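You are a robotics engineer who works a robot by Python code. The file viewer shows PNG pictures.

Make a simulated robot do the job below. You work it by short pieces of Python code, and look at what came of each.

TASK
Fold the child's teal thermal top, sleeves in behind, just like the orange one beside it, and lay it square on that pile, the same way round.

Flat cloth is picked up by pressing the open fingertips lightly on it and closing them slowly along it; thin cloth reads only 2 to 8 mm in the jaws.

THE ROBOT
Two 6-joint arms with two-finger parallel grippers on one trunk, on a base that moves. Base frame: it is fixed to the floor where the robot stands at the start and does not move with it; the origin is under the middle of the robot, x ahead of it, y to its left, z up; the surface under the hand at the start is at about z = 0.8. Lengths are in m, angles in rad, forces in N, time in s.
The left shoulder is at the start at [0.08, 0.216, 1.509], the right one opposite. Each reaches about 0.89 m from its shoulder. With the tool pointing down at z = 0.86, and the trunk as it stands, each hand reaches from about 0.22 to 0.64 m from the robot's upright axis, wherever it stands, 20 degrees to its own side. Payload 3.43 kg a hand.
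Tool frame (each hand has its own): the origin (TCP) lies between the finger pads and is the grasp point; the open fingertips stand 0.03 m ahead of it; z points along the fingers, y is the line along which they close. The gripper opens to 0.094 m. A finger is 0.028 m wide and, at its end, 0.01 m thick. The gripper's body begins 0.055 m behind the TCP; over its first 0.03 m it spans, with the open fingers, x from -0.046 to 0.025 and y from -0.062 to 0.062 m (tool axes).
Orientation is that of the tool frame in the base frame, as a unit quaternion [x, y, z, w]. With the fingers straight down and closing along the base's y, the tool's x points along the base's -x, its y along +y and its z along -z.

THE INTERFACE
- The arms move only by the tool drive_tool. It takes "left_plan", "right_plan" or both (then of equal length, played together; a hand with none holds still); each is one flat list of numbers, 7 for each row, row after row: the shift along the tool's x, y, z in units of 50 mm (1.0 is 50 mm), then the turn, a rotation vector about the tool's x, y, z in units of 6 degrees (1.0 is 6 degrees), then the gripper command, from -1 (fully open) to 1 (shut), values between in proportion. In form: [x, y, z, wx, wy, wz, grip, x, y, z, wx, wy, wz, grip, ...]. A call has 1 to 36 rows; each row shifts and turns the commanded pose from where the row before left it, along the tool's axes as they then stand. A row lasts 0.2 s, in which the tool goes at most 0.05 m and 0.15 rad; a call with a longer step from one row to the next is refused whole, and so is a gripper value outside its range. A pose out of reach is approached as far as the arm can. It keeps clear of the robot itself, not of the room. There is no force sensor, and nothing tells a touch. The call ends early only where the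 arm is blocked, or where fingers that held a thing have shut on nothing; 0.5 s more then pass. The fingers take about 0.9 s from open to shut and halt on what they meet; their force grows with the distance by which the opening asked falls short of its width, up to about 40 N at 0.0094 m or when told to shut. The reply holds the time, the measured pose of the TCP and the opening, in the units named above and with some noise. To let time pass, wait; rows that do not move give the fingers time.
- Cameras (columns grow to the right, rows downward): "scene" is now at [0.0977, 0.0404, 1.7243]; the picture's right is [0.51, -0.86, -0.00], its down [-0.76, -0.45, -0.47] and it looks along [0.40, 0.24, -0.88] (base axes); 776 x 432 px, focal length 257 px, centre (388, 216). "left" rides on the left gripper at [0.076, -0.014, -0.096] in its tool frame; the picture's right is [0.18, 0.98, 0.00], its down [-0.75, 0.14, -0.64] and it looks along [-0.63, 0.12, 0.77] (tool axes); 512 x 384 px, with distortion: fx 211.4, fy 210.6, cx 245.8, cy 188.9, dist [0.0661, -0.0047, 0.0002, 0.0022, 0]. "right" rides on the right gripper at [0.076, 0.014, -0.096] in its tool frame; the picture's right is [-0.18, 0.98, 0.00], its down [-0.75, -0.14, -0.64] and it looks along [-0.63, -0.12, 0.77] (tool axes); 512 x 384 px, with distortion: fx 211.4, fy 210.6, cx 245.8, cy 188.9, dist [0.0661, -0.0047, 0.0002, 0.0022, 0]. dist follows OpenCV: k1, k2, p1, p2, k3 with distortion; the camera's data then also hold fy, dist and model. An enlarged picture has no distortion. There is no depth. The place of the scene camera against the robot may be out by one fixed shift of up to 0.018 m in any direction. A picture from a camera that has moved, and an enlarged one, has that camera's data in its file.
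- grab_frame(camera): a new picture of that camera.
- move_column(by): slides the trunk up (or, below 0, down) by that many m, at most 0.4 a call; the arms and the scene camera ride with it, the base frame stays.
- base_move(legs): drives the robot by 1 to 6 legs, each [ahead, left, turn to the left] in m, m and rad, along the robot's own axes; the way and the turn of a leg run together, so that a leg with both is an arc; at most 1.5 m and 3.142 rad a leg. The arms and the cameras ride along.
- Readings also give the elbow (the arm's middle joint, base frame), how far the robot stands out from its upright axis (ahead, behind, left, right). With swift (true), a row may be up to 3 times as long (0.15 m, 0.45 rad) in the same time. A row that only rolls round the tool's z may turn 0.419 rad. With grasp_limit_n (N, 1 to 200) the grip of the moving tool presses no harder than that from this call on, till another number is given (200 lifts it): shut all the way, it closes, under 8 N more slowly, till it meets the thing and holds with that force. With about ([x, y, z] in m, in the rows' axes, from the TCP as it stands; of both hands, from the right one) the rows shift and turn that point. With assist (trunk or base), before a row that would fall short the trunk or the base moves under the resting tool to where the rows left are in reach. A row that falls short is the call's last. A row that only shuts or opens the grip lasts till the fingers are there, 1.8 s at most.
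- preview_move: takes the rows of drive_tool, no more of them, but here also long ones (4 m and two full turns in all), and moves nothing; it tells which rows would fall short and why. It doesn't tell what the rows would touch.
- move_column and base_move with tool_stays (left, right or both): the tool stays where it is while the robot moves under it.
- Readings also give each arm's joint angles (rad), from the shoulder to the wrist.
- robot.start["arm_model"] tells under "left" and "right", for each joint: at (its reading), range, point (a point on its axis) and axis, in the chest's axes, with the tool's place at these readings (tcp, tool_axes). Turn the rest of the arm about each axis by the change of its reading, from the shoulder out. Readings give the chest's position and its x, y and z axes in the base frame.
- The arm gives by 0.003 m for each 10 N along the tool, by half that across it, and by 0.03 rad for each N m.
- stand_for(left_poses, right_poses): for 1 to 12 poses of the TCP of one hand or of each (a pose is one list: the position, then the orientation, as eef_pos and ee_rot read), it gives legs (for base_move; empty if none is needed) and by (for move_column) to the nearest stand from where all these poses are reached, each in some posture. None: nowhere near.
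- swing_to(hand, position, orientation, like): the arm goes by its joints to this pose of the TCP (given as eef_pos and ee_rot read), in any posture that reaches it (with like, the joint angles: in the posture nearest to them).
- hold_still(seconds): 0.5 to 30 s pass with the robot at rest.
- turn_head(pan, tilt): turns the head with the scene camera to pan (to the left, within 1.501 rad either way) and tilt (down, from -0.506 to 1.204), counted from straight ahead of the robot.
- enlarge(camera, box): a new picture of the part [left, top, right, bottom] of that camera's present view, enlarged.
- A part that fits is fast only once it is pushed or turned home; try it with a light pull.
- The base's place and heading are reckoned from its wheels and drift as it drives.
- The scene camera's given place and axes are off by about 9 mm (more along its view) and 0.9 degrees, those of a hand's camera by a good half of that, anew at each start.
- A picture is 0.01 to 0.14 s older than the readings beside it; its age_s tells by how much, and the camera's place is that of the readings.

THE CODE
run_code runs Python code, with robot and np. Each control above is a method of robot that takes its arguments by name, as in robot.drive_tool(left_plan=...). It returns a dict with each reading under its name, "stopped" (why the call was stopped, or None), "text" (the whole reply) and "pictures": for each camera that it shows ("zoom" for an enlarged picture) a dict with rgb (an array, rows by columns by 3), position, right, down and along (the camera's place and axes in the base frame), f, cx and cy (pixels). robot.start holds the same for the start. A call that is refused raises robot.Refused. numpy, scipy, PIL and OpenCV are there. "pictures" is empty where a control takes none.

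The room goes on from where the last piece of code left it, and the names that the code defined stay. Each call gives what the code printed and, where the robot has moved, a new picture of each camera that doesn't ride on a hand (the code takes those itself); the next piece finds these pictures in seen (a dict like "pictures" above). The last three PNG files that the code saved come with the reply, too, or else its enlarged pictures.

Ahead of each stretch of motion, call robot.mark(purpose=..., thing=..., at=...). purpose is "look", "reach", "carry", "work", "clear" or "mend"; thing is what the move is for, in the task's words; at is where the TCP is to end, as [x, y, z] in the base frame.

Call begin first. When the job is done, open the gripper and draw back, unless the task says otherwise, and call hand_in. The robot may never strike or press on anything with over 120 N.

Request:
begin()

```text
The code runs in /workdir/runs/start0.
clock: 0.0
left_eef_pos: [0.5279, 0.3587, 1.0784]
left_ee_rot: [0.0, 1.0, 0.0, 0.0]
left_width: 0.0939
left_joint angles: [0.309, 0.372, 0.0, 1.632, 0.0, -2.004, -0.309]
left_elbow: [0.238, 0.266, 1.184]
right_eef_pos: [0.4513, -0.0909, 1.0115]
right_ee_rot: [0.0, 1.0, 0.0, 0.0]
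right_width: 0.0939
right_joint angles: [-0.325, 0.115, 0.0, 1.773, 0.0, -1.888, 0.325]
right_elbow: [0.154, -0.191, 1.153]
trunk travel left (down, up): [-0.84, 0.0]
robot x, y, heading: [-0.0008, 0.0049, 0.002]
stands out: [0.58, 0.33, 0.42, 0.3]
chest position: [0.0003, 0.0001, 1.5084]
chest axes: [[1.0, 0.0, -0.0002], [0.0, 1.0, -0.0001], [0.0002, 0.0001, 1.0]]
head pan, tilt: [0.539, 1.086]
at 0 s; pictures: scene
```

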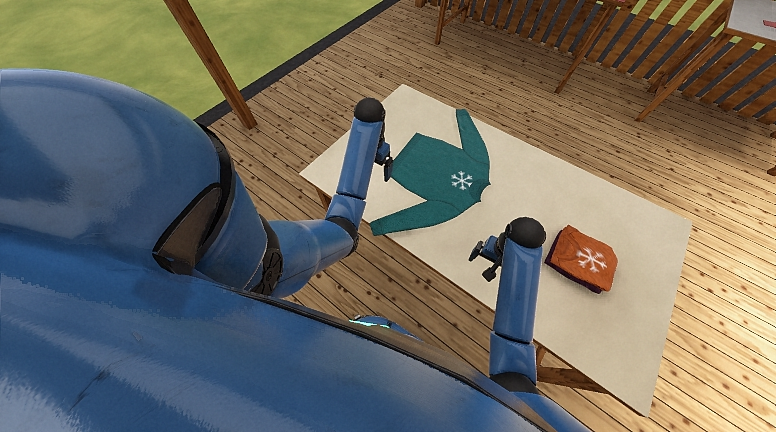

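```python
import numpy as np, cv2
from PIL import Image
print(robot.start.keys())
print(robot.start['arm_model'])
p=robot.start['pictures']['scene']
print({k:v for k,v in p.items() if k!='rgb'})
z1=robot.enlarge(camera='scene',box=[350,90,520,250])
z2=robot.enlarge(camera='scene',box=[530,210,635,305])
for z in (z1,z2):
    print({k:(v if k!='rgb' else v.shape) for k,v in z['pictures']['zoom'].items()})
```

```text
dict_keys(['stopped', 'text', 'clock', 'left_eef_pos', 'left_ee_rot', 'left_width', 'left_joint angles', 'left_elbow', 'right_eef_pos', 'right_ee_rot', 'right_width', 'right_joint angles', 'right_elbow', 'trunk travel left (down, up)', 'robot x, y, heading', 'stands out', 'chest position', 'chest axes', 'head pan, tilt', 'pictures', 'arm_model'])
{'left': {'at': [0.3091, 0.37158, 0.0, 1.63136, -0.00017, -2.00311, -0.30892], 'range': [[-1.8675, 1.8675], [-1.15192, 2.16421], [0.0, 0.0], [0.03491, 2.56563], [-2.86234, 2.86234], [-2.00713, 2.00713], [-3.00197, 3.00197]], 'point': [[0.0796, 0.2155, 0.1021], [0.0797, 0.2155, 0.0002], [0.1173, 0.2276, -0.1011], [0.238, 0.2661, -0.324], [0.3406, 0.2989, -0.315], [0.5274, 0.3585, -0.2245], [0.5274, 0.3586, -0.2945]], 'axis': [[-0.0002, -0.0001, 1.0], [0.3043, -0.9526, 0.0], [0.0, 0.0, 0.0], [0.3043, -0.9526, 0.0], [-0.8649, -0.2763, -0.4191], [0.3043, -0.9526, -0.0001], [0.0, -0.0001, 1.0]], 'slides': [False, False, False, False, False, False, False], 'tcp': [0.5274, 0.3586, -0.4295], 'tool_axes': [[-1.0, -0.0004, 0.0], [-0.0004, 1.0, 0.0001], [0.0, 0.0001, -1.0]]}, 'right': {'at': [-0.32428, 0.11519, 0.0, 1.77308, -0.00017, -1.88897, 0.32515], 'range': [[-1.8675, 1.8675], [-1.15192, 2.16421], [0.0, 0.0], [0.03491, 2.56563], [-2.86234, 2.86234], [-2.00713, 2.00713], [-3.00197, 3.00197]], 'point': [[0.0796, -0.2157, 0.1021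], [0.0797, -0.2157, 0.0002], [0.0915, -0.2117, -0.1078], [0.1541, -0.1907, -0.3556], [0.2565, -0.1563, -0.359], [0.451, -0.0909, -0.2915], [0.4509, -0.0909, -0.3615]], 'axis': [[0.0002, 0.0001, -1.0], [0.3187, -0.9479, 0.0], [0.0, 0.0, 0.0], [0.3187, -0.9479, 0.0], [0.9004, 0.3027, 0.3124], [0.3186, -0.9479, 0.0002], [-0.0004, -0.0004, -1.0]], 'slides': [False, False, False, False, False, False, False], 'tcp': [0.4509, -0.091, -0.4965], 'tool_axes': [[-1.0, 0.0009, 0.0004], [0.0009, 1.0, -0.0004], [-0.0004, -0.0004, -1.0]]}}
{'position': array([0.0977, 0.0404, 1.7243]), 'right': array([ 5.133e-01, -8.582e-01, -1.000e-04]), 'down': array([-0.7593, -0.4542, -0.466 ]), 'along': array([ 0.3998,  0.2392, -0.8848]), 'f': 256.6, 'cx': 388.0, 'cy': 216.0, 'age_s': 0.028}
{'position': array([0.0977, 0.0404, 1.7243]), 'right': array([ 5.133e-01, -8.582e-01, -1.000e-04]), 'down': array([-0.7593, -0.4542, -0.466 ]), 'along': array([ 0.3998,  0.2392, -0.8848]), 'f': 692.9, 'cx': 261.1, 'cy': 340.2, 'age_s': 0.028, 'rgb': (432, 776, 3)}
{'position': array([0.0977, 0.0404, 1.7243]), 'right': array([ 5.133e-01, -8.582e-01, -1.000e-04]), 'down': array([-0.7593, -0.4542, -0.466 ]), 'along': array([ 0.3998,  0.2392, -0.8848]), 'f': 1167.0, 'cx': -496.5, 'cy': 27.3, 'age_s': 0.028, 'rgb': (432, 776, 3)}
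at 0 s; pictures: 002_zoom.png, 003_zoom.png
```

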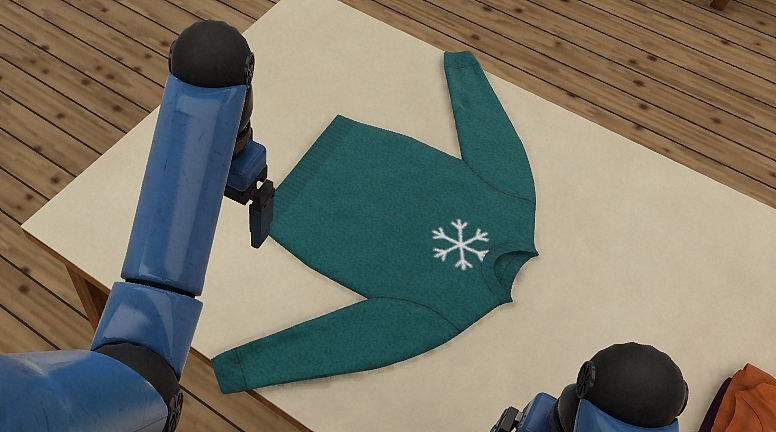

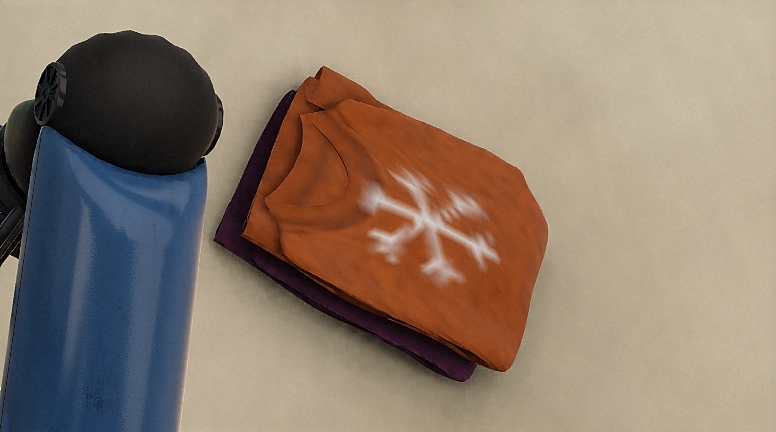

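```python
from scipy.spatial.transform import Rotation as R
def proj(p,P):
    P=np.asarray(P,float); d=P-p['position']
    x=d@p['right']; y=d@p['down']; z=d@p['along']
    xn=x/z; yn=y/z
    if p.get('dist') is not None and np.any(p['dist']):
        k1,k2,p1,p2,k3=p['dist']; r2=xn*xn+yn*yn
        rad=1+k1*r2+k2*r2**2+k3*r2**3
        xd=xn*rad+2*p1*xn*yn+p2*(r2+2*xn*xn); yd=yn*rad+p1*(r2+2*yn*yn)+2*p2*xn*yn
        xn,yn=xd,yd
    u=p['cx']+p['f']*xn; v=p['cy']+p.get('fy',p['f'])*yn
    return np.stack([u,v,z],-1)
def ray(p,u,v):
    xn=(u-p['cx'])/p['f']; yn=(v-p['cy'])/p.get('fy',p['f'])
    if p.get('dist') is not None and np.any(p['dist']):
        q=cv2.undistortPoints(np.array([[[xn,yn]]],float),np.eye(3),np.array(p['dist'],float))[0,0]
        xn,yn=q
    d=p['along']+xn*p['right']+yn*p['down']
    return d/np.linalg.norm(d)
def back(p,u,v,z=0.8):
    d=ray(p,u,v); t=(z-p['position'][2])/d[2]
    return p['position']+t*d
def ortho(p,x0,x1,y0,y1,z=0.8,s=1000,grid=0.05,name=None):
    # image up = +x, left = +y
    H=int((x1-x0)*s); W=int((y1-y0)*s)
    X=x1-(np.arange(H)+.5)/s; Y=y1-(np.arange(W)+.5)/s
    XX,YY=np.meshgrid(X,Y,indexing='ij')
    P=np.stack([XX,YY,np.full_like(XX,z)],-1)
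    uv=proj(p,P)
    u=uv[...,0].astype(np.float32); v=uv[...,1].astype(np.float32)
    u[uv[...,2]<0.02]=-10
    im=cv2.remap(np.ascontiguousarray(p['rgb']),u-0.5,v-0.5,cv2.INTER_CUBIC)
    if grid:
        o=im.copy()
        for x in np.arange(np.ceil(x0/grid-1e-6)*grid,x1,grid):
            r=int((x1-x)*s); cv2.line(o,(0,r),(W,r),(255,255,255),1)
        for y in np.arange(np.ceil(y0/grid-1e-6)*grid,y1,grid):
            c=int((y1-y)*s); cv2.line(o,(c,0),(c,H),(255,255,255),1)
        im=cv2.addWeighted(im,0.75,o,0.25,0)
        for x in np.arange(np.ceil(x0/grid-1e-6)*grid,x1,grid):
            r=int((x1-x)*s); cv2.putText(im,'%.2f'%x,(2,r-2),0,0.4,(255,255,0),1)
        for y in np.arange(np.ceil(y0/grid-1e-6)*grid,y1,grid):
            c=int((y1-y)*s); cv2.putText(im,'%.2f'%y,(c+2,12),0,0.4,(255,255,0),1)
    if name: Image.fromarray(im).save(name)
    return im
Z1=z1['pictures']['zoom']; Z2=z2['pictures']['zoom']; S0=robot.start['pictures']['scene']
ortho(S0,0.2,1.2,-0.8,0.9,s=700,grid=0.1,name='o0.png')
ortho(Z1,0.3,1.1,-0.05,0.65,s=1200,name='o1.png')
ortho(Z2,0.45,0.85,-0.55,-0.15,z=0.82,s=2000,name='o2.png')
for uv in [(299,174),(403,84),(691,224),(648,416)]: print(back(S0,*uv))
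```

```text
[0.49331476 0.73915335 0.8       ]
[1.27320111 0.64603152 0.8       ]
[ 1.1070868  -0.76972913  0.8       ]
[ 0.34066624 -0.68859465  0.8       ]
at 0 s; pictures: o0.png, o1.png, o2.png
```

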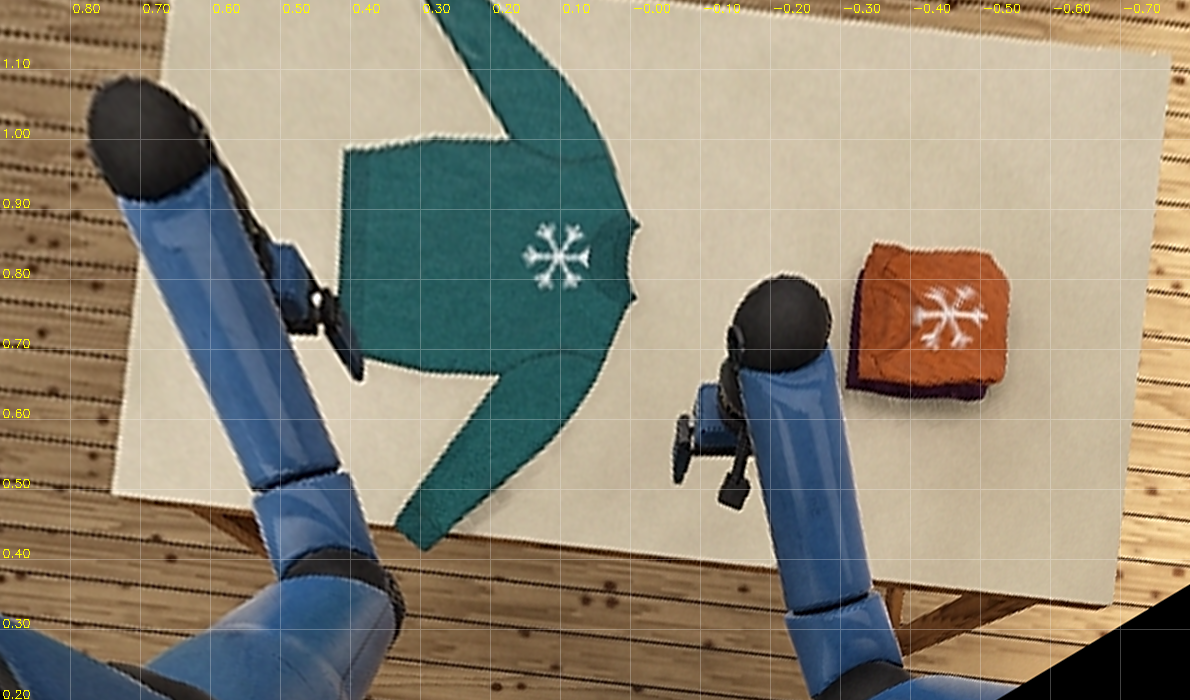

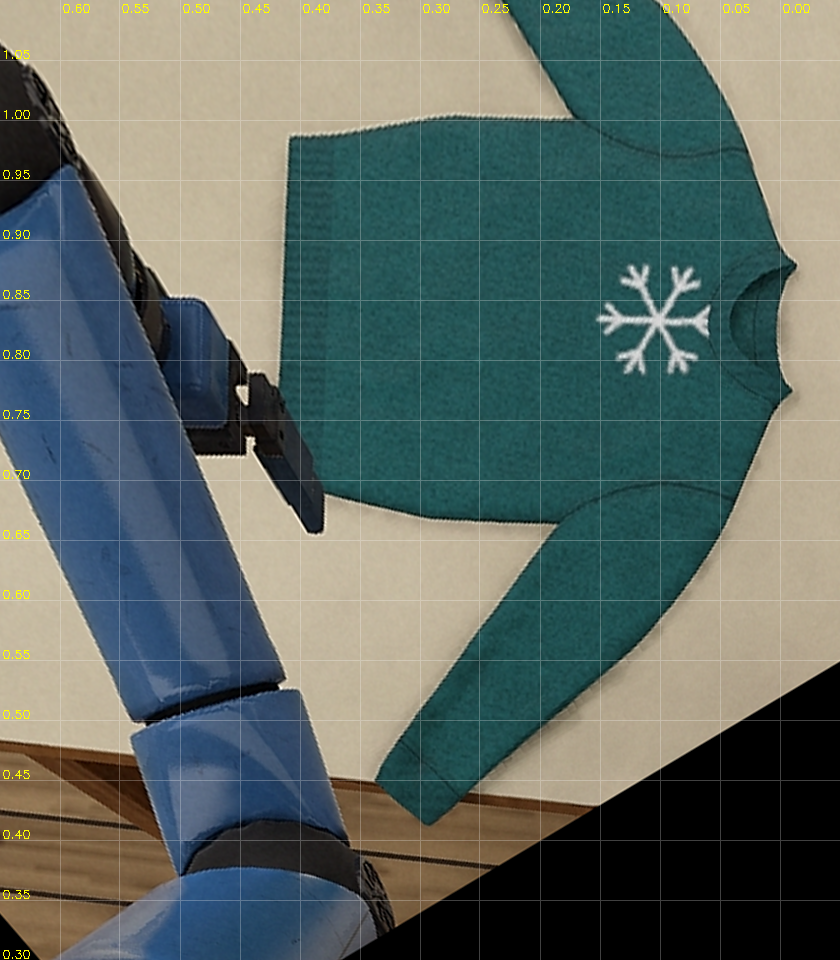

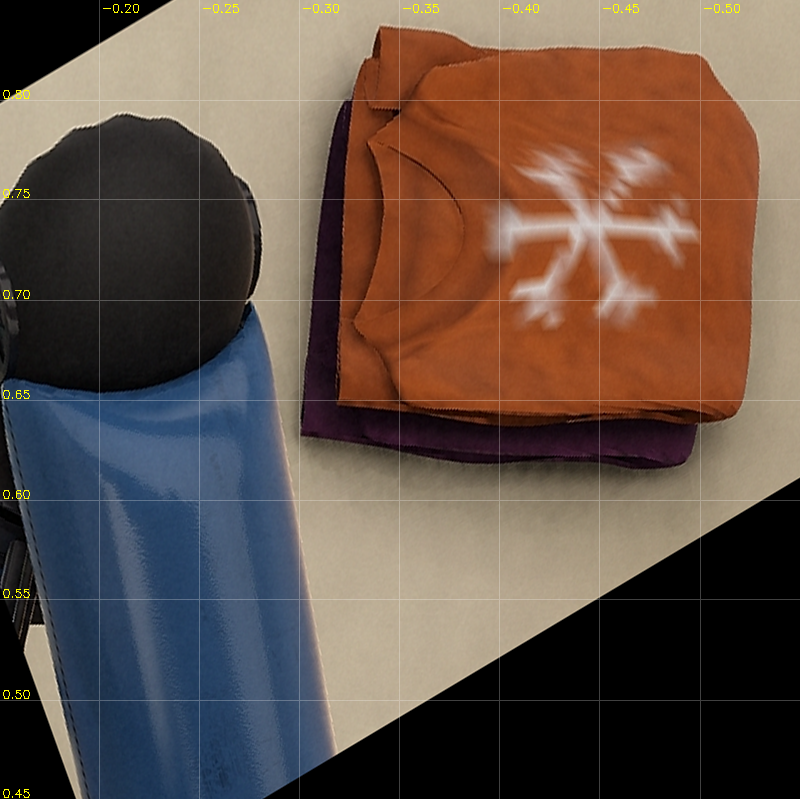

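```python
L0=robot.grab_frame(camera='left')['pictures']['left']
R0=robot.grab_frame(camera='right')['pictures']['right']
print({k:v for k,v in L0.items() if k!='rgb'})
print({k:v for k,v in R0.items() if k!='rgb'})
Image.fromarray(L0['rgb']).resize((1024,768),Image.LANCZOS).save('l.png')
Image.fromarray(R0['rgb']).resize((1024,768),Image.LANCZOS).save('r.png')
z3=robot.enlarge(camera='scene',box=[540,218,625,298])['pictures']['zoom']
Image.fromarray(z3['rgb']).resize((1552,864),Image.LANCZOS).save('z.png')
```

```text
{'position': array([0.4512, 0.3446, 1.1746]), 'right': array([-1.866e-01,  9.824e-01, -1.000e-04]), 'down': array([0.7539, 0.1432, 0.6411]), 'along': array([ 0.6299,  0.1195, -0.7675]), 'f': 211.4, 'cx': 245.8, 'cy': 188.9, 'fy': 210.6, 'dist': array([ 0.0661, -0.0047,  0.0002,  0.0022,  0.    ]), 'model': 'radial', 'age_s': 0.035}
{'position': array([ 0.3752, -0.0773,  1.1085]), 'right': array([ 0.1827,  0.9831, -0.001 ]), 'down': array([ 0.7548, -0.1396,  0.6409]), 'along': array([ 0.63  , -0.1179, -0.7676]), 'f': 211.4, 'cx': 245.8, 'cy': 188.9, 'fy': 210.6, 'dist': array([ 0.0661, -0.0047,  0.0002,  0.0022,  0.    ]), 'model': 'radial', 'age_s': 0.044}
at 0 s; pictures: l.png, r.png, z.png
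```

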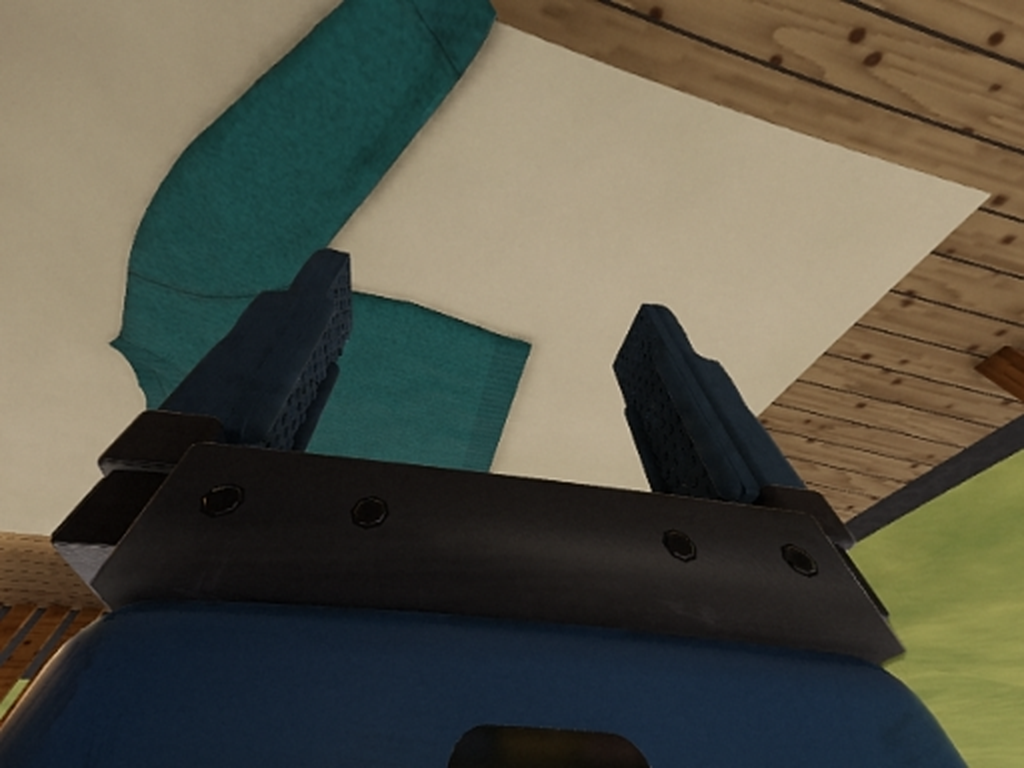

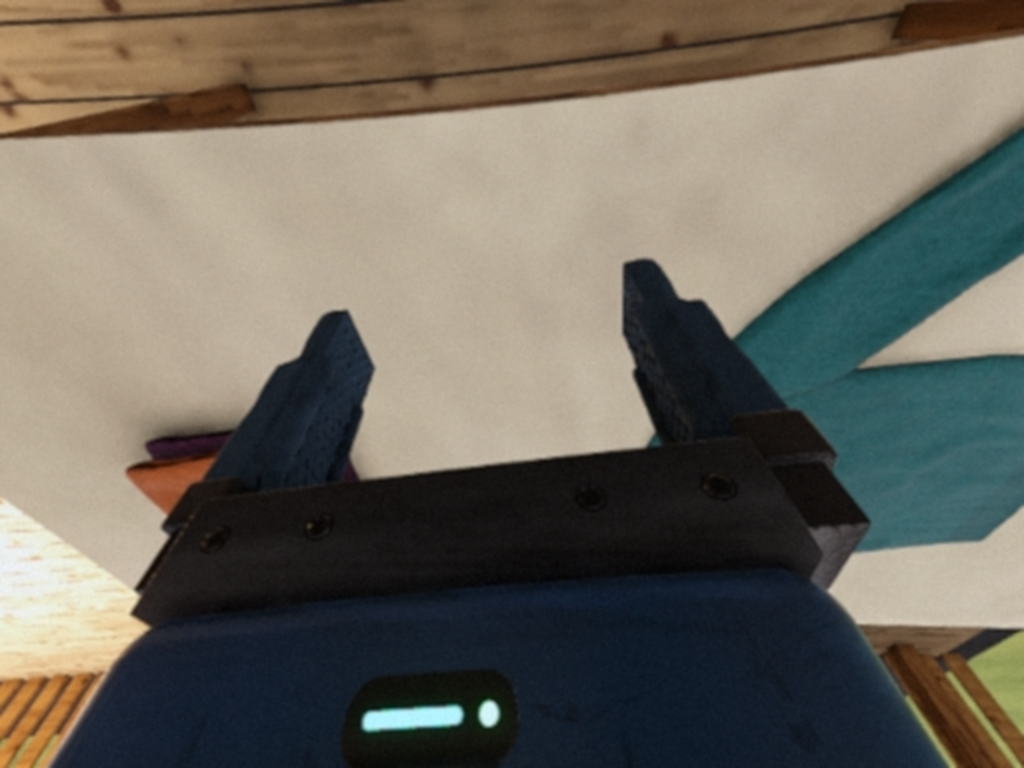

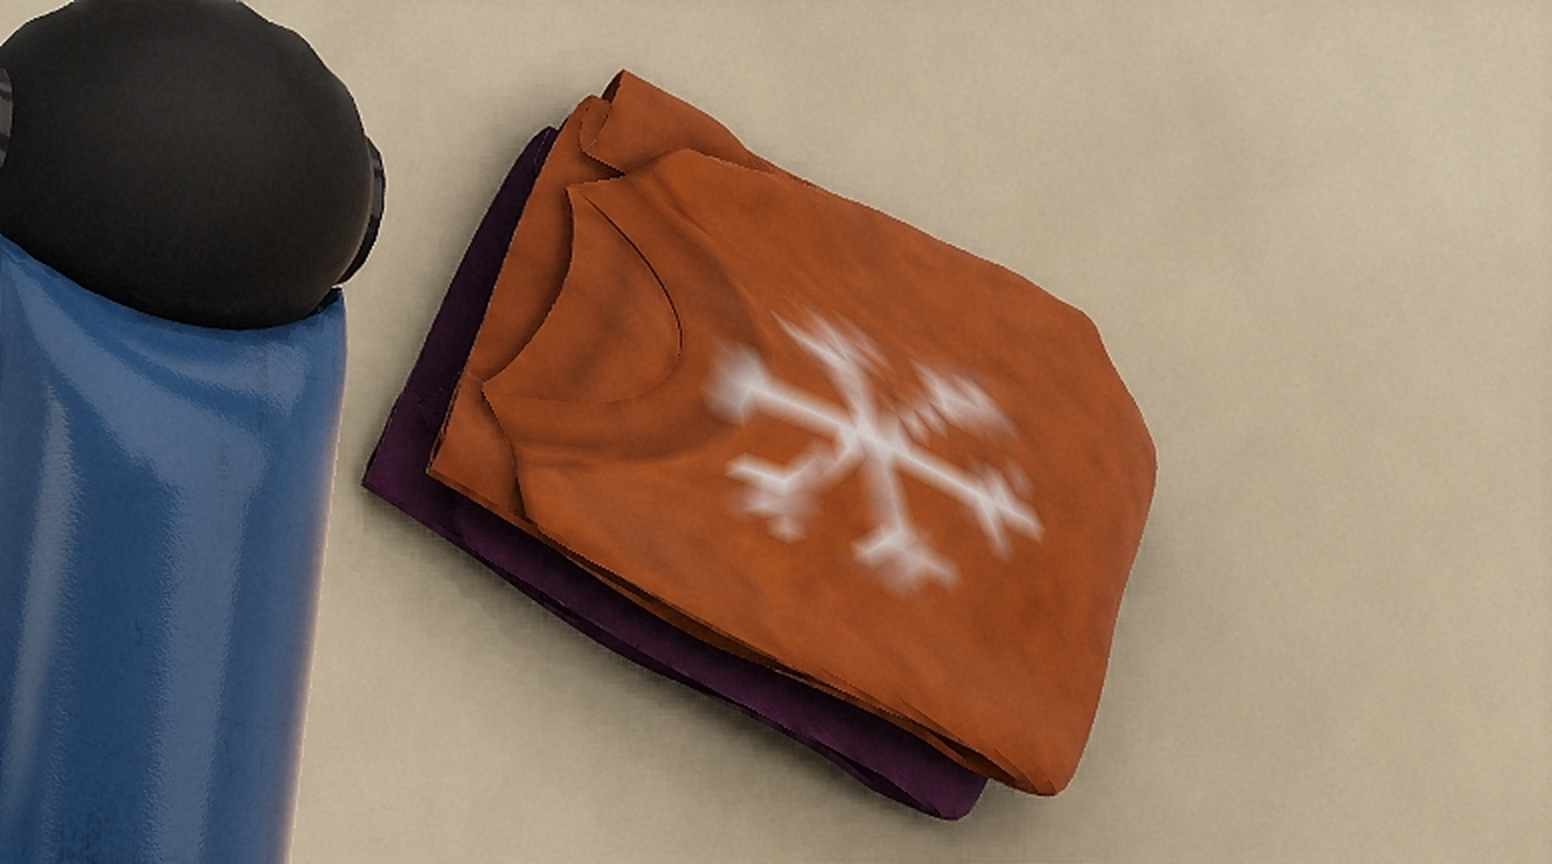

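```python
def tri(obs):
    A=np.zeros((3,3)); b=np.zeros(3)
    for p,u,v in obs:
        d=ray(p,u,v); M=np.eye(3)-np.outer(d,d); A+=M; b+=M@p['position']
    X=np.linalg.solve(A,b)
    res=[np.linalg.norm(np.cross(X-p['position'],ray(p,u,v))) for p,u,v in obs]
    return X.round(4),np.round(res,4)
print('corner',tri([(L0,990/2,194/2),(Z1,21,227)]))
print('collar',tri([(L0,110/2,343/2),(Z1,513,302)]))
print('cuff',tri([(L0,496/2,18/2),(Z1,212,359)]))
print('armpit',tri([(R0,857/2,369/2),(Z1,368,298)]))
print('hemfar',tri([(R0,985/2,540/2),(Z1,338,115)]))
print('orange corner',tri([(R0,126/2,470/2),(z3,1060/2,795/2)]))
print('purple corner',tri([(R0,147/2,445/2),(z3,960/2,820/2)]))
a=ortho(L0,0.3,1.1,-0.05,0.85,s=900); b=ortho(R0,0.3,1.1,-0.6,0.5,s=900)
Image.fromarray(a).save('a.png'); Image.fromarray(b).save('b.png')
ortho(Z1,0.35,1.35,-0.1,0.6,s=1000,name='o1.png');
```

```text
corner (array([0.491, 0.732, 0.816]), array([0.0055, 0.0055]))
collar (array([ 0.7958, -0.0113,  0.7801]), array([0.0062, 0.0062]))
cuff (array([0.4563, 0.3454, 0.7803]), array([0.0031, 0.0031]))
armpit (array([0.6569, 0.1818, 0.8174]), array([0.0028, 0.0028]))
hemfar (array([0.9659, 0.4014, 0.8178]), array([0.0013, 0.0013]))
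orange corner (array([ 0.655 , -0.518 ,  0.8192]), array([0.0098, 0.0098]))
purple corner (array([ 0.6461, -0.5068,  0.7939]), array([0.0109, 0.0109]))
at 0 s; pictures: a.png, b.png, o1.png
```

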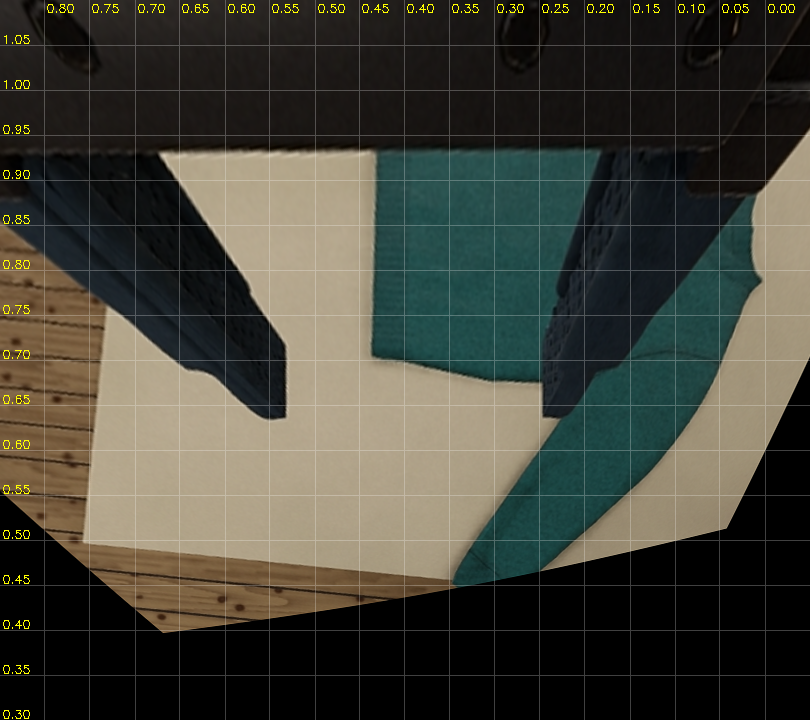

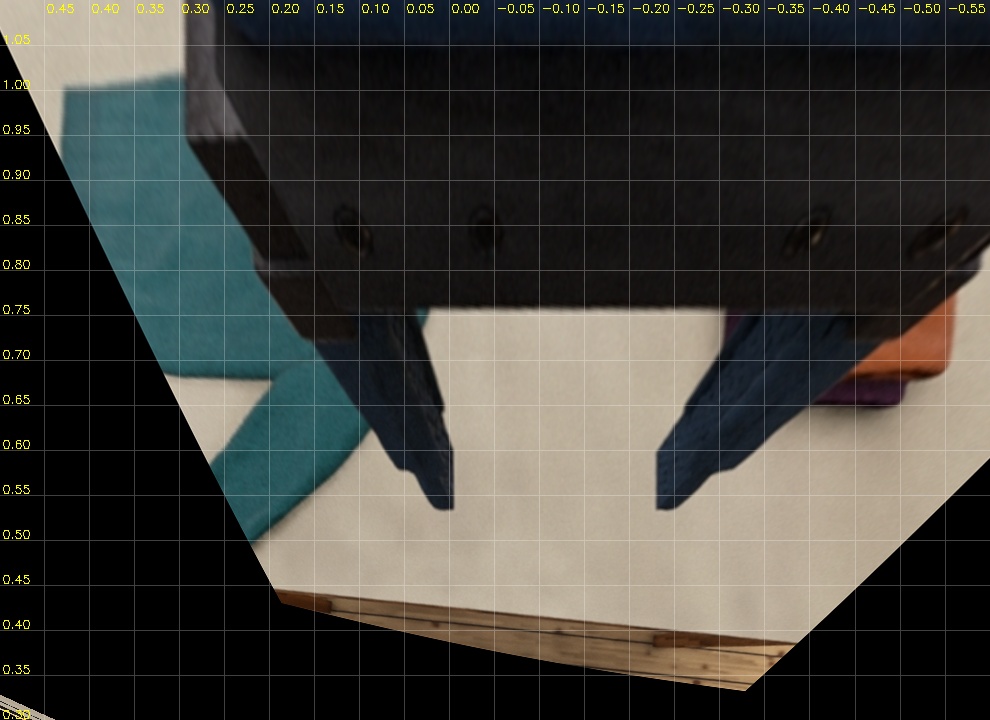

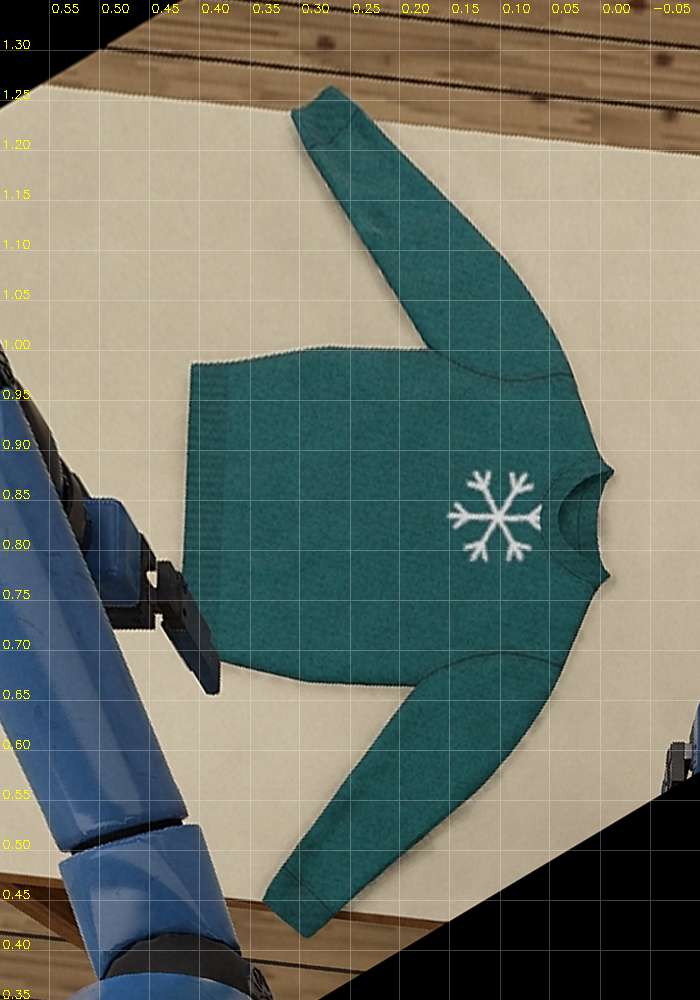

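```python
za=robot.enlarge(camera='scene',box=[290,170,560,400])['pictures']['zoom']
zb=robot.enlarge(camera='scene',box=[380,150,510,240])['pictures']['zoom']
Image.fromarray(za['rgb']).resize((1552,864),Image.LANCZOS).save('za.png')
Image.fromarray(zb['rgb']).resize((1552,864),Image.LANCZOS).save('zb.png')
zc=robot.enlarge(camera='left',box=[200,130,330,240])['pictures']['zoom']
Image.fromarray(zc['rgb']).save('zc.png')
AM=robot.start['arm_model']
def fk(side,q,full=False):
    m=AM[side]; Rm=np.eye(3); t=np.zeros(3); pts=[]; axs=[]
    for i in range(7):
        p=np.array(m['point'][i]); a=np.array(m['axis'][i])
        pts.append(Rm@p+t); axs.append(Rm@a)
        if np.linalg.norm(a)<0.5: continue
        Ri=R.from_rotvec(a/np.linalg.norm(a)*(q[i]-m['at'][i])).as_matrix()
        t=t+Rm@(p-Ri@p); Rm=Rm@Ri
    P=Rm@np.array(m['tcp'])+t; A=Rm@R.from_matrix(np.array(m['tool_axes']).T).as_matrix()
    return (P,A,np.array(pts),np.array(axs)) if full else (P,A)
IDX=[0,1,3,4,5,6]
def ik(side,P,A,q0,it=60):
    q=np.array(q0,float); rg=np.array(AM[side]['range'])
    for k in range(it):
        p,a,pts,axs=fk(side,q,True)
        e=np.r_[P-p,0.3*R.from_matrix(A@a.T).as_rotvec()]
        if np.linalg.norm(e)<1e-4: break
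        J=np.array([np.r_[np.cross(axs[i],p-pts[i]),0.3*axs[i]] for i in IDX]).T
        dq=J.T@np.linalg.solve(J@J.T+2e-4*np.eye(6),e)
        dq*=min(1,0.3/np.abs(dq).max())
        q[IDX]+=dq; q=np.clip(q,rg[:,0],rg[:,1])
    return q,np.linalg.norm(e)
for s in ('left','right'):
    print(fk(s,np.zeros(7),True))
```

```text
(array([ 0.07999847,  0.21558655, -0.88475432]), array([[-9.99999939e-01, -2.99203553e-04,  1.79480143e-04],
       [-2.99200158e-04,  9.99999955e-01,  1.89426725e-05],
       [-1.79485802e-04,  1.88889708e-05, -9.99999984e-01]]), array([[ 7.96000000e-02,  2.15500000e-01,  1.02100000e-01],
       [ 7.96931268e-02,  2.15476262e-01,  1.99996252e-04],
       [ 7.97133089e-02,  2.15568173e-01, -1.08528340e-01],
       [ 1.16821094e-01,  2.15534474e-01, -3.62217444e-01],
       [ 7.98784219e-02,  2.15561679e-01, -4.63799126e-01],
       [ 7.99333870e-02,  2.15507567e-01, -6.79754316e-01],
       [ 7.99742357e-02,  2.15597488e-01, -7.49754318e-01]]), array([[-2.00000000e-04, -1.00000000e-04,  1.00000000e+00],
       [ 9.62754343e-05, -1.00002262e+00, -6.55830067e-05],
       [ 0.00000000e+00,  0.00000000e+00,  0.00000000e+00],
       [ 9.62754343e-05, -1.00002262e+00, -6.55830067e-05],
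       [-2.80339630e-04, -7.99194489e-05,  1.00001921e+00],
       [ 1.75473148e-04, -1.00002261e+00, -2.36516097e-05],
       [-1.79500144e-04, -1.89426786e-05,  9.99999989e-01]]))
(array([ 0.07989999, -0.21571193, -0.88484499]), array([[-9.99999979e-01, -1.14414244e-04,  1.71787730e-04],
       [-1.14415990e-04,  9.99999993e-01, -1.01526206e-05],
       [-1.71786567e-04, -1.01722756e-05, -9.99999985e-01]]), array([[ 7.96000000e-02, -2.15700000e-01,  1.02100000e-01],
       [ 7.96926034e-02, -2.15724838e-01,  1.99996037e-04],
       [ 7.96541707e-02, -2.15686407e-01, -1.08516318e-01],
       [ 1.16758624e-01, -2.15711275e-01, -3.62263947e-01],
       [ 7.98048709e-02, -2.15733740e-01, -4.63827226e-01],
       [ 7.98700213e-02, -2.15713336e-01, -6.79844946e-01],
       [ 7.98227261e-02, -2.15664586e-01, -7.49844984e-01]]), array([[ 2.00000000e-04,  1.00000000e-04, -1.00000000e+00],
       [ 6.35258497e-05, -1.00004204e+00, -6.89414993e-05],
       [ 0.00000000e+00,  0.00000000e+00,  0.00000000e+00],
       [ 6.35258497e-05, -1.00004204e+00, -6.89414993e-05],
       [ 2.32983883e-04,  4.08025558e-05, -9.99970577e-01],
       [ 1.13117219e-04, -1.00001020e+00, -4.13678346e-05],
       [ 1.71967778e-04, -1.03326015e-05, -1.00000015e+00]]))
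at 0 s; pictures: za.png, zb.png, zc.png
```

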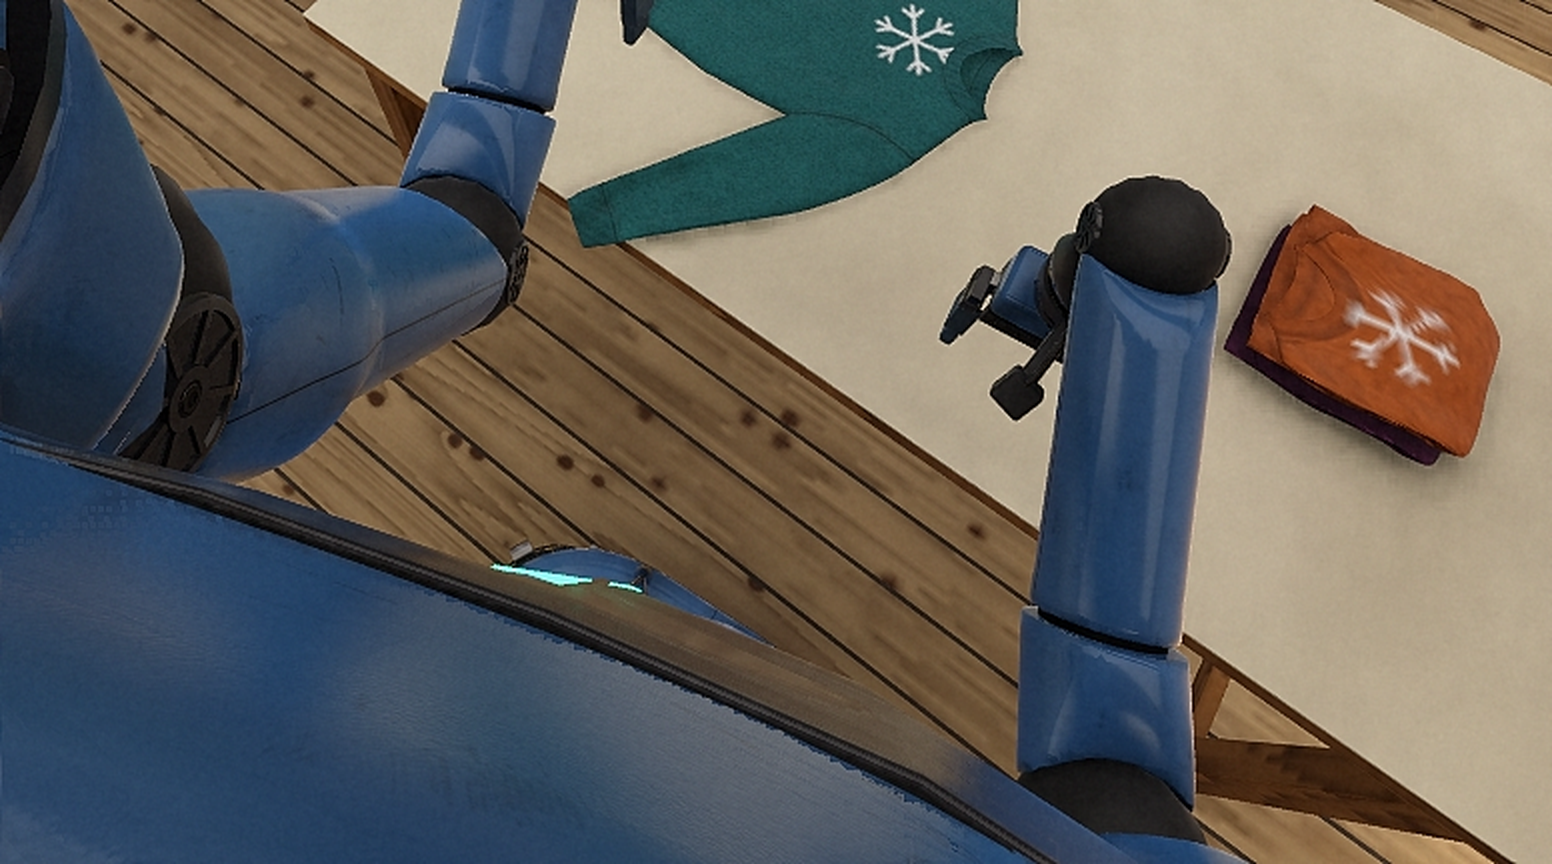

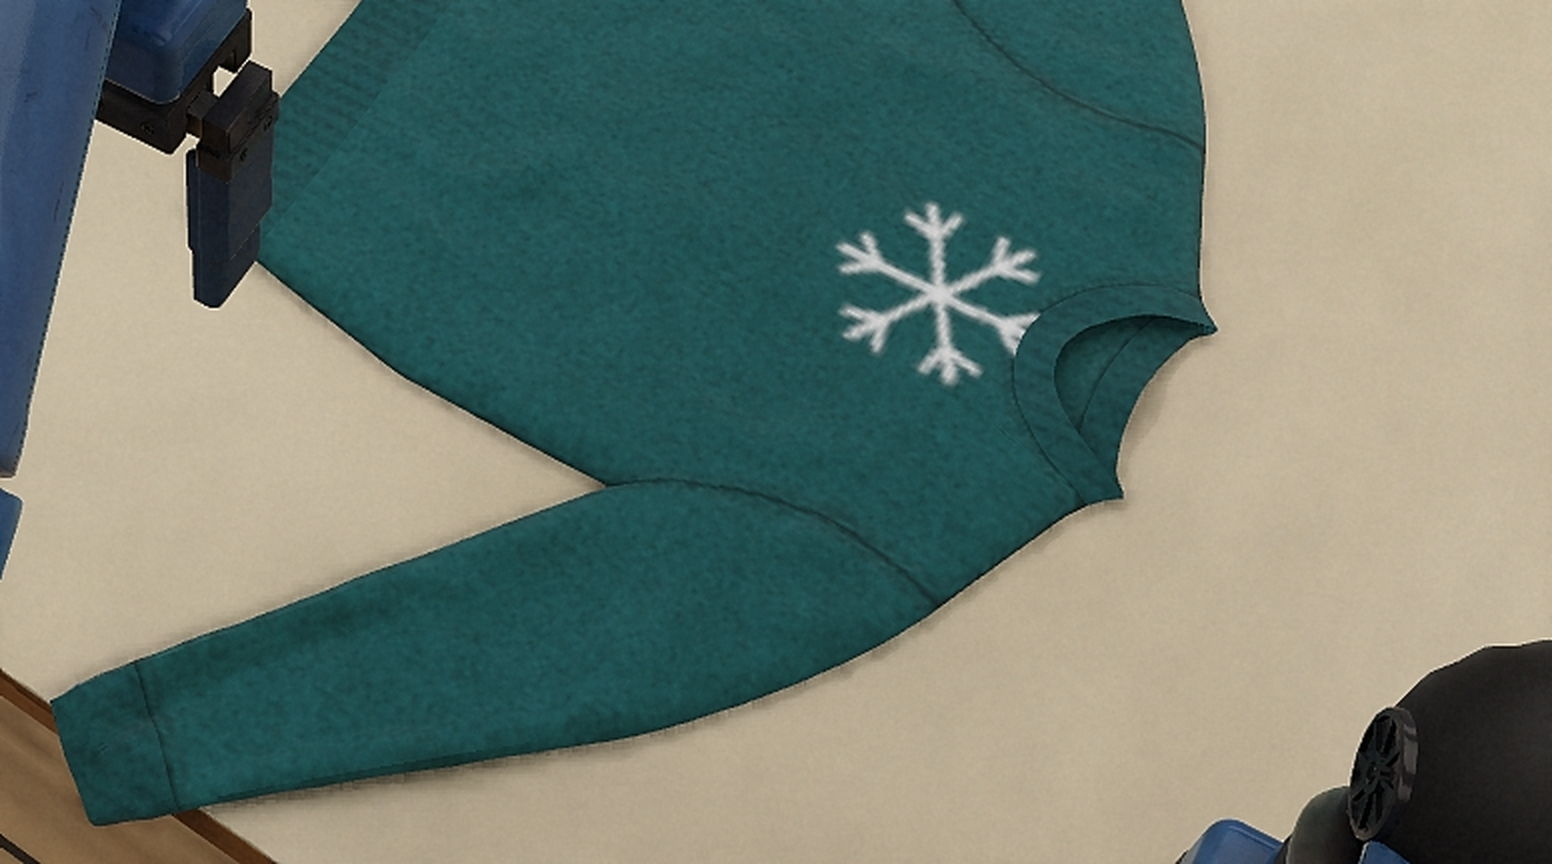

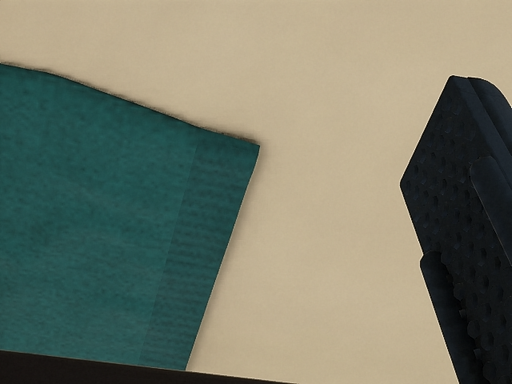

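```python
def Rz(a): return R.from_euler('z',a).as_matrix()
def Ry(a): return R.from_euler('y',a).as_matrix()
def Rx(a): return R.from_euler('x',a).as_matrix()
D0=np.array([[-1,0,0],[0,1,0],[0,0,-1.]])
d2r=np.pi/180
def ori(yaw=0,fwd=0,left=0,head=0):
    # yaw about vertical (deg), then the fingers lean ahead (+x) by fwd and to +y by left; all turned by head
    return Rz(head*d2r)@Rx(left*d2r)@Ry(-fwd*d2r)@Rz(yaw*d2r)@D0
def tcp(tip,A): return np.asarray(tip,float)-0.03*A[:,2]
def chk(side,poses,base,zc,q0=None,show=True):
    q=np.array(AM[side]['at'] if q0 is None else q0,float); B=Rz(base[2]); o=np.array([base[0],base[1],zc]); out=[]
    for P,A in poses:
        q,e=ik(side,B.T@(P-o),B.T@A,q)
        _,_,pts,_=fk(side,q,True); el=B@pts[3]+o; wr=B@pts[5]+o
        out.append((q.copy(),e,el,wr))
        if show: print(side[0],P.round(3),'q',q[IDX].round(2),'err %.4f'%e,'elb',el.round(2),'wr',wr.round(2))
    return out
path=[(0.935,0.88,0),(0.935,0.80,0),(0.93,0.95,15),(0.93,1.1,35),(1.0,1.28,55),(1.10,1.35,70),(1.0,1.25,60),(0.85,1.08,50),(0.7,0.92,50),(0.56,0.815,50)]
for side,y,yw in (('left',0.405,-90),('right',0.045,90)):
    chk(side,[(tcp([x,y,z],ori(yw,f,0,-2)),ori(yw,f,0,-2)) for x,z,f in path],(0.25,0.245,-0.035),1.31)
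r=robot.preview_move(left_plan=[0,0,0,0,0,0,-1])
print(r['text'])
```

```text
l [0.935 0.405 0.91 ] q [-0.05  0.78  1.01  0.   -1.8  -1.52] err 0.0000 elb [0.62 0.43 1.08] wr [0.93 0.4  1.12]
l [0.935 0.405 0.83 ] q [-0.05  0.79  0.75 -0.   -1.54 -1.52] err 0.0000 elb [0.62 0.43 1.08] wr [0.93 0.4  1.04]
l [0.922 0.405 0.979] q [-0.06  0.64  1.49 -0.02 -1.87 -1.52] err 0.0001 elb [0.58 0.43 1.04] wr [0.87 0.41 1.18]
l [0.913 0.406 1.125] q [-0.07  0.67  1.89 -0.04 -1.94 -1.53] err 0.0000 elb [0.59 0.43 1.05] wr [0.8  0.41 1.29]
l [0.975 0.406 1.297] q [-0.06  0.97  1.79 -0.05 -1.8  -1.55] err 0.0000 elb [0.65 0.43 1.13] wr [0.81 0.41 1.41]
l [1.072 0.406 1.36 ] q [-0.05  1.11  1.46 -0.05 -1.35 -1.54] err 0.0000 elb [0.68 0.43 1.18] wr [0.88 0.41 1.43]
l [0.974 0.406 1.265] q [-0.06  0.84  1.87 -0.06 -1.66 -1.54] err 0.0000 elb [0.63 0.43 1.1 ] wr [0.8  0.41 1.37]
l [0.827 0.406 1.099] q [-0.1   0.3   2.31 -0.08 -1.74 -1.52] err 0.0000 elb [0.48 0.44 0.98] wr [0.67 0.41 1.23]
l [0.677 0.406 0.939] q [-0.21 -0.42  2.44 -0.18 -1.17 -1.36] err 0.0001 elb [0.23 0.49 0.96] wr [0.52 0.41 1.07]
l [0.537 0.406 0.834] q [-0.79 -0.85  2.29 -0.76 -0.91 -0.47] err 0.0000 elb [0.17 0.64 1.04] wr [0.38 0.41 0.97]
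r [0.935 0.045 0.91 ] q [-0.06  0.84  0.91  0.   -1.75 -1.51] err 0.0000 elb [0.62 0.04 1.1 ] wr [0.93 0.04 1.12]
r [0.935 0.045 0.83 ] q [-0.06  0.87  0.59  0.   -1.46 -1.51] err 0.0000 elb [0.62 0.04 1.11] wr [0.94 0.04 1.04]
r [0.922 0.045 0.979] q [-0.07  0.67  1.43 -0.02 -1.84 -1.51] err 0.0000 elb [0.58 0.04 1.05] wr [0.87 0.05 1.18]
r [0.913 0.046 1.125] q [-0.08  0.69  1.83 -0.05 -1.92 -1.52] err 0.0000 elb [0.58 0.04 1.05] wr [0.8  0.05 1.29]
r [0.975 0.046 1.297] q [-0.09  0.98  1.74 -0.07 -1.76 -1.53] err 0.0000 elb [0.64 0.04 1.14] wr [0.81 0.05 1.41]
r [1.072 0.046 1.36 ] q [-0.08  1.14  1.39 -0.08 -1.31 -1.52] err 0.0000 elb [0.67 0.04 1.19] wr [0.88 0.05 1.43]
r [0.974 0.046 1.265] q [-0.09  0.86  1.81 -0.08 -1.63 -1.53] err 0.0000 elb [0.62 0.04 1.1 ] wr [0.8  0.05 1.37]
r [0.827 0.046 1.099] q [-0.11  0.33  2.27 -0.08 -1.72 -1.52] err 0.0000 elb [0.47 0.04 0.98] wr [0.67 0.05 1.23]
r [0.677 0.046 0.939] q [-0.16 -0.38  2.42 -0.13 -1.18 -1.42] err 0.0000 elb [0.22 0.01 0.96] wr [0.52 0.05 1.07]
r [0.537 0.046 0.834] q [-0.44 -0.85  2.29 -0.53 -0.69 -0.86] err 0.0000 elb [ 0.09 -0.07  1.04] wr [0.38 0.05 0.97]
every row is in reach
at 0 s; pictures: scene
```

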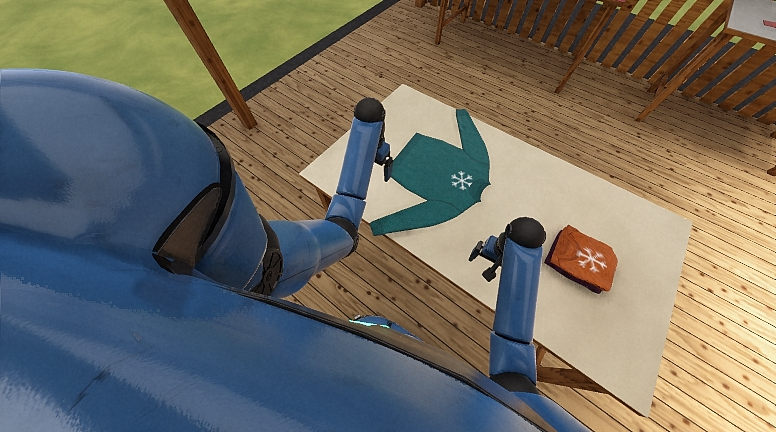

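```python
st=robot.start
def show(r):
    global st
    st=r
    for k in ('stopped','clock','left_eef_pos','left_width','right_eef_pos','right_width','robot x, y, heading','chest position','left_elbow','right_elbow'):
        print(k,r.get(k),end='; ')
    print()
    return r
def pose(side,r=None):
    r=r or st
    return np.array(r[side+'_eef_pos'],float),R.from_quat(r[side+'_ee_rot']).as_matrix()
def G(w): return float(np.clip(1-2*w/0.094,-1,1))
def torows(P0,A0,seq):
    out=[]
    for P,A,g in seq:
        out+=list(A0.T@(P-P0)/0.05)+list(R.from_matrix(A0.T@A).as_rotvec()/(6*d2r))+[g]
        P0,A0=P,A
    return [float(x) for x in out]
robot.mark(purpose='reach',thing='teal thermal top',at=[0.935,0.405,0.90])
r=show(robot.base_move(legs=[[0.243,0.24,-0.037]]))
r=show(robot.turn_head(pan=-0.05,tilt=0.95))
print(r['text'])
```

```text
stopped None; clock 3.0; left_eef_pos [0.7847, 0.5683, 1.0795]; left_width 0.0939; right_eef_pos [0.6898, 0.1226, 1.0117]; right_width 0.0939; robot x, y, heading [0.2428, 0.2297, -0.038]; chest position [0.2422, 0.2318, 1.5084]; left_elbow [0.493, 0.489, 1.184]; right_elbow [0.39, 0.036, 1.153]; 
stopped None; clock 4.4; left_eef_pos [0.7863, 0.5696, 1.0786]; left_width 0.0939; right_eef_pos [0.6914, 0.1239, 1.0113]; right_width 0.0939; robot x, y, heading [0.2433, 0.2301, -0.038]; chest position [0.2443, 0.2335, 1.5084]; left_elbow [0.493, 0.49, 1.184]; right_elbow [0.391, 0.037, 1.153]; 
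clock: 4.4
left_eef_pos: [0.7863, 0.5696, 1.0786]
left_ee_rot: [0.021, 1.0, 0.0, 0.0]
left_width: 0.0939
left_joint angles: [0.309, 0.372, 0.0, 1.632, 0.0, -2.004, -0.309]
left_elbow: [0.493, 0.49, 1.184]
right_eef_pos: [0.6914, 0.1239, 1.0113]
right_ee_rot: [0.021, 1.0, 0.0, -0.001]
right_width: 0.0939
right_joint angles: [-0.325, 0.115, 0.0, 1.772, 0.0, -1.888, 0.325]
right_elbow: [0.391, 0.037, 1.153]
trunk travel left (down, up): [-0.84, 0.0]
robot x, y, heading: [0.2433, 0.2301, -0.038]
stands out: [0.58, 0.34, 0.42, 0.31]
chest position: [0.2443, 0.2335, 1.5084]
chest axes: [[0.9991, -0.0418, -0.0001], [0.0418, 0.9991, 0.0001], [0.0001, -0.0001, 1.0]]
head pan, tilt: [-0.051, 0.951]
at 4 s; pictures: scene
```

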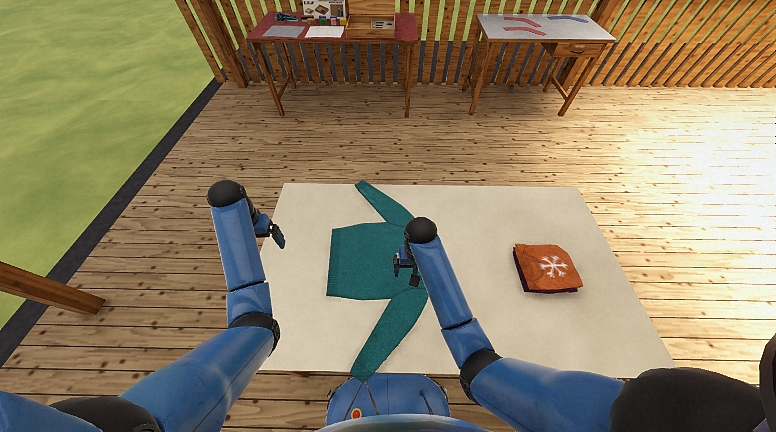

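```python
S1=seen['scene']
L1=robot.grab_frame(camera='left')['pictures']['left']
R1=robot.grab_frame(camera='right')['pictures']['right']
Z3=robot.enlarge(camera='scene',box=[300,170,460,390])['pictures']['zoom']
Z4=robot.enlarge(camera='scene',box=[500,232,596,305])['pictures']['zoom']
a=ortho(L1,0.6,1.15,-0.05,0.6,s=1100); b=ortho(R1,0.6,1.15,-0.15,0.5,s=1100)
Image.fromarray(np.hstack([a,b])).save('a.png')
a=ortho(Z3,0.35,1.3,-0.1,0.55,s=900); b=ortho(Z4,0.55,0.93,-0.6,-0.25,z=0.825,s=2250)
Image.fromarray(np.hstack([a[:854],b[:854]])).save('b.png')
Image.fromarray(np.hstack([L1['rgb'],R1['rgb']])).resize((1536,576),Image.LANCZOS).save('c.png')
```

```text
at 4 s; pictures: a.png, b.png, c.png
```

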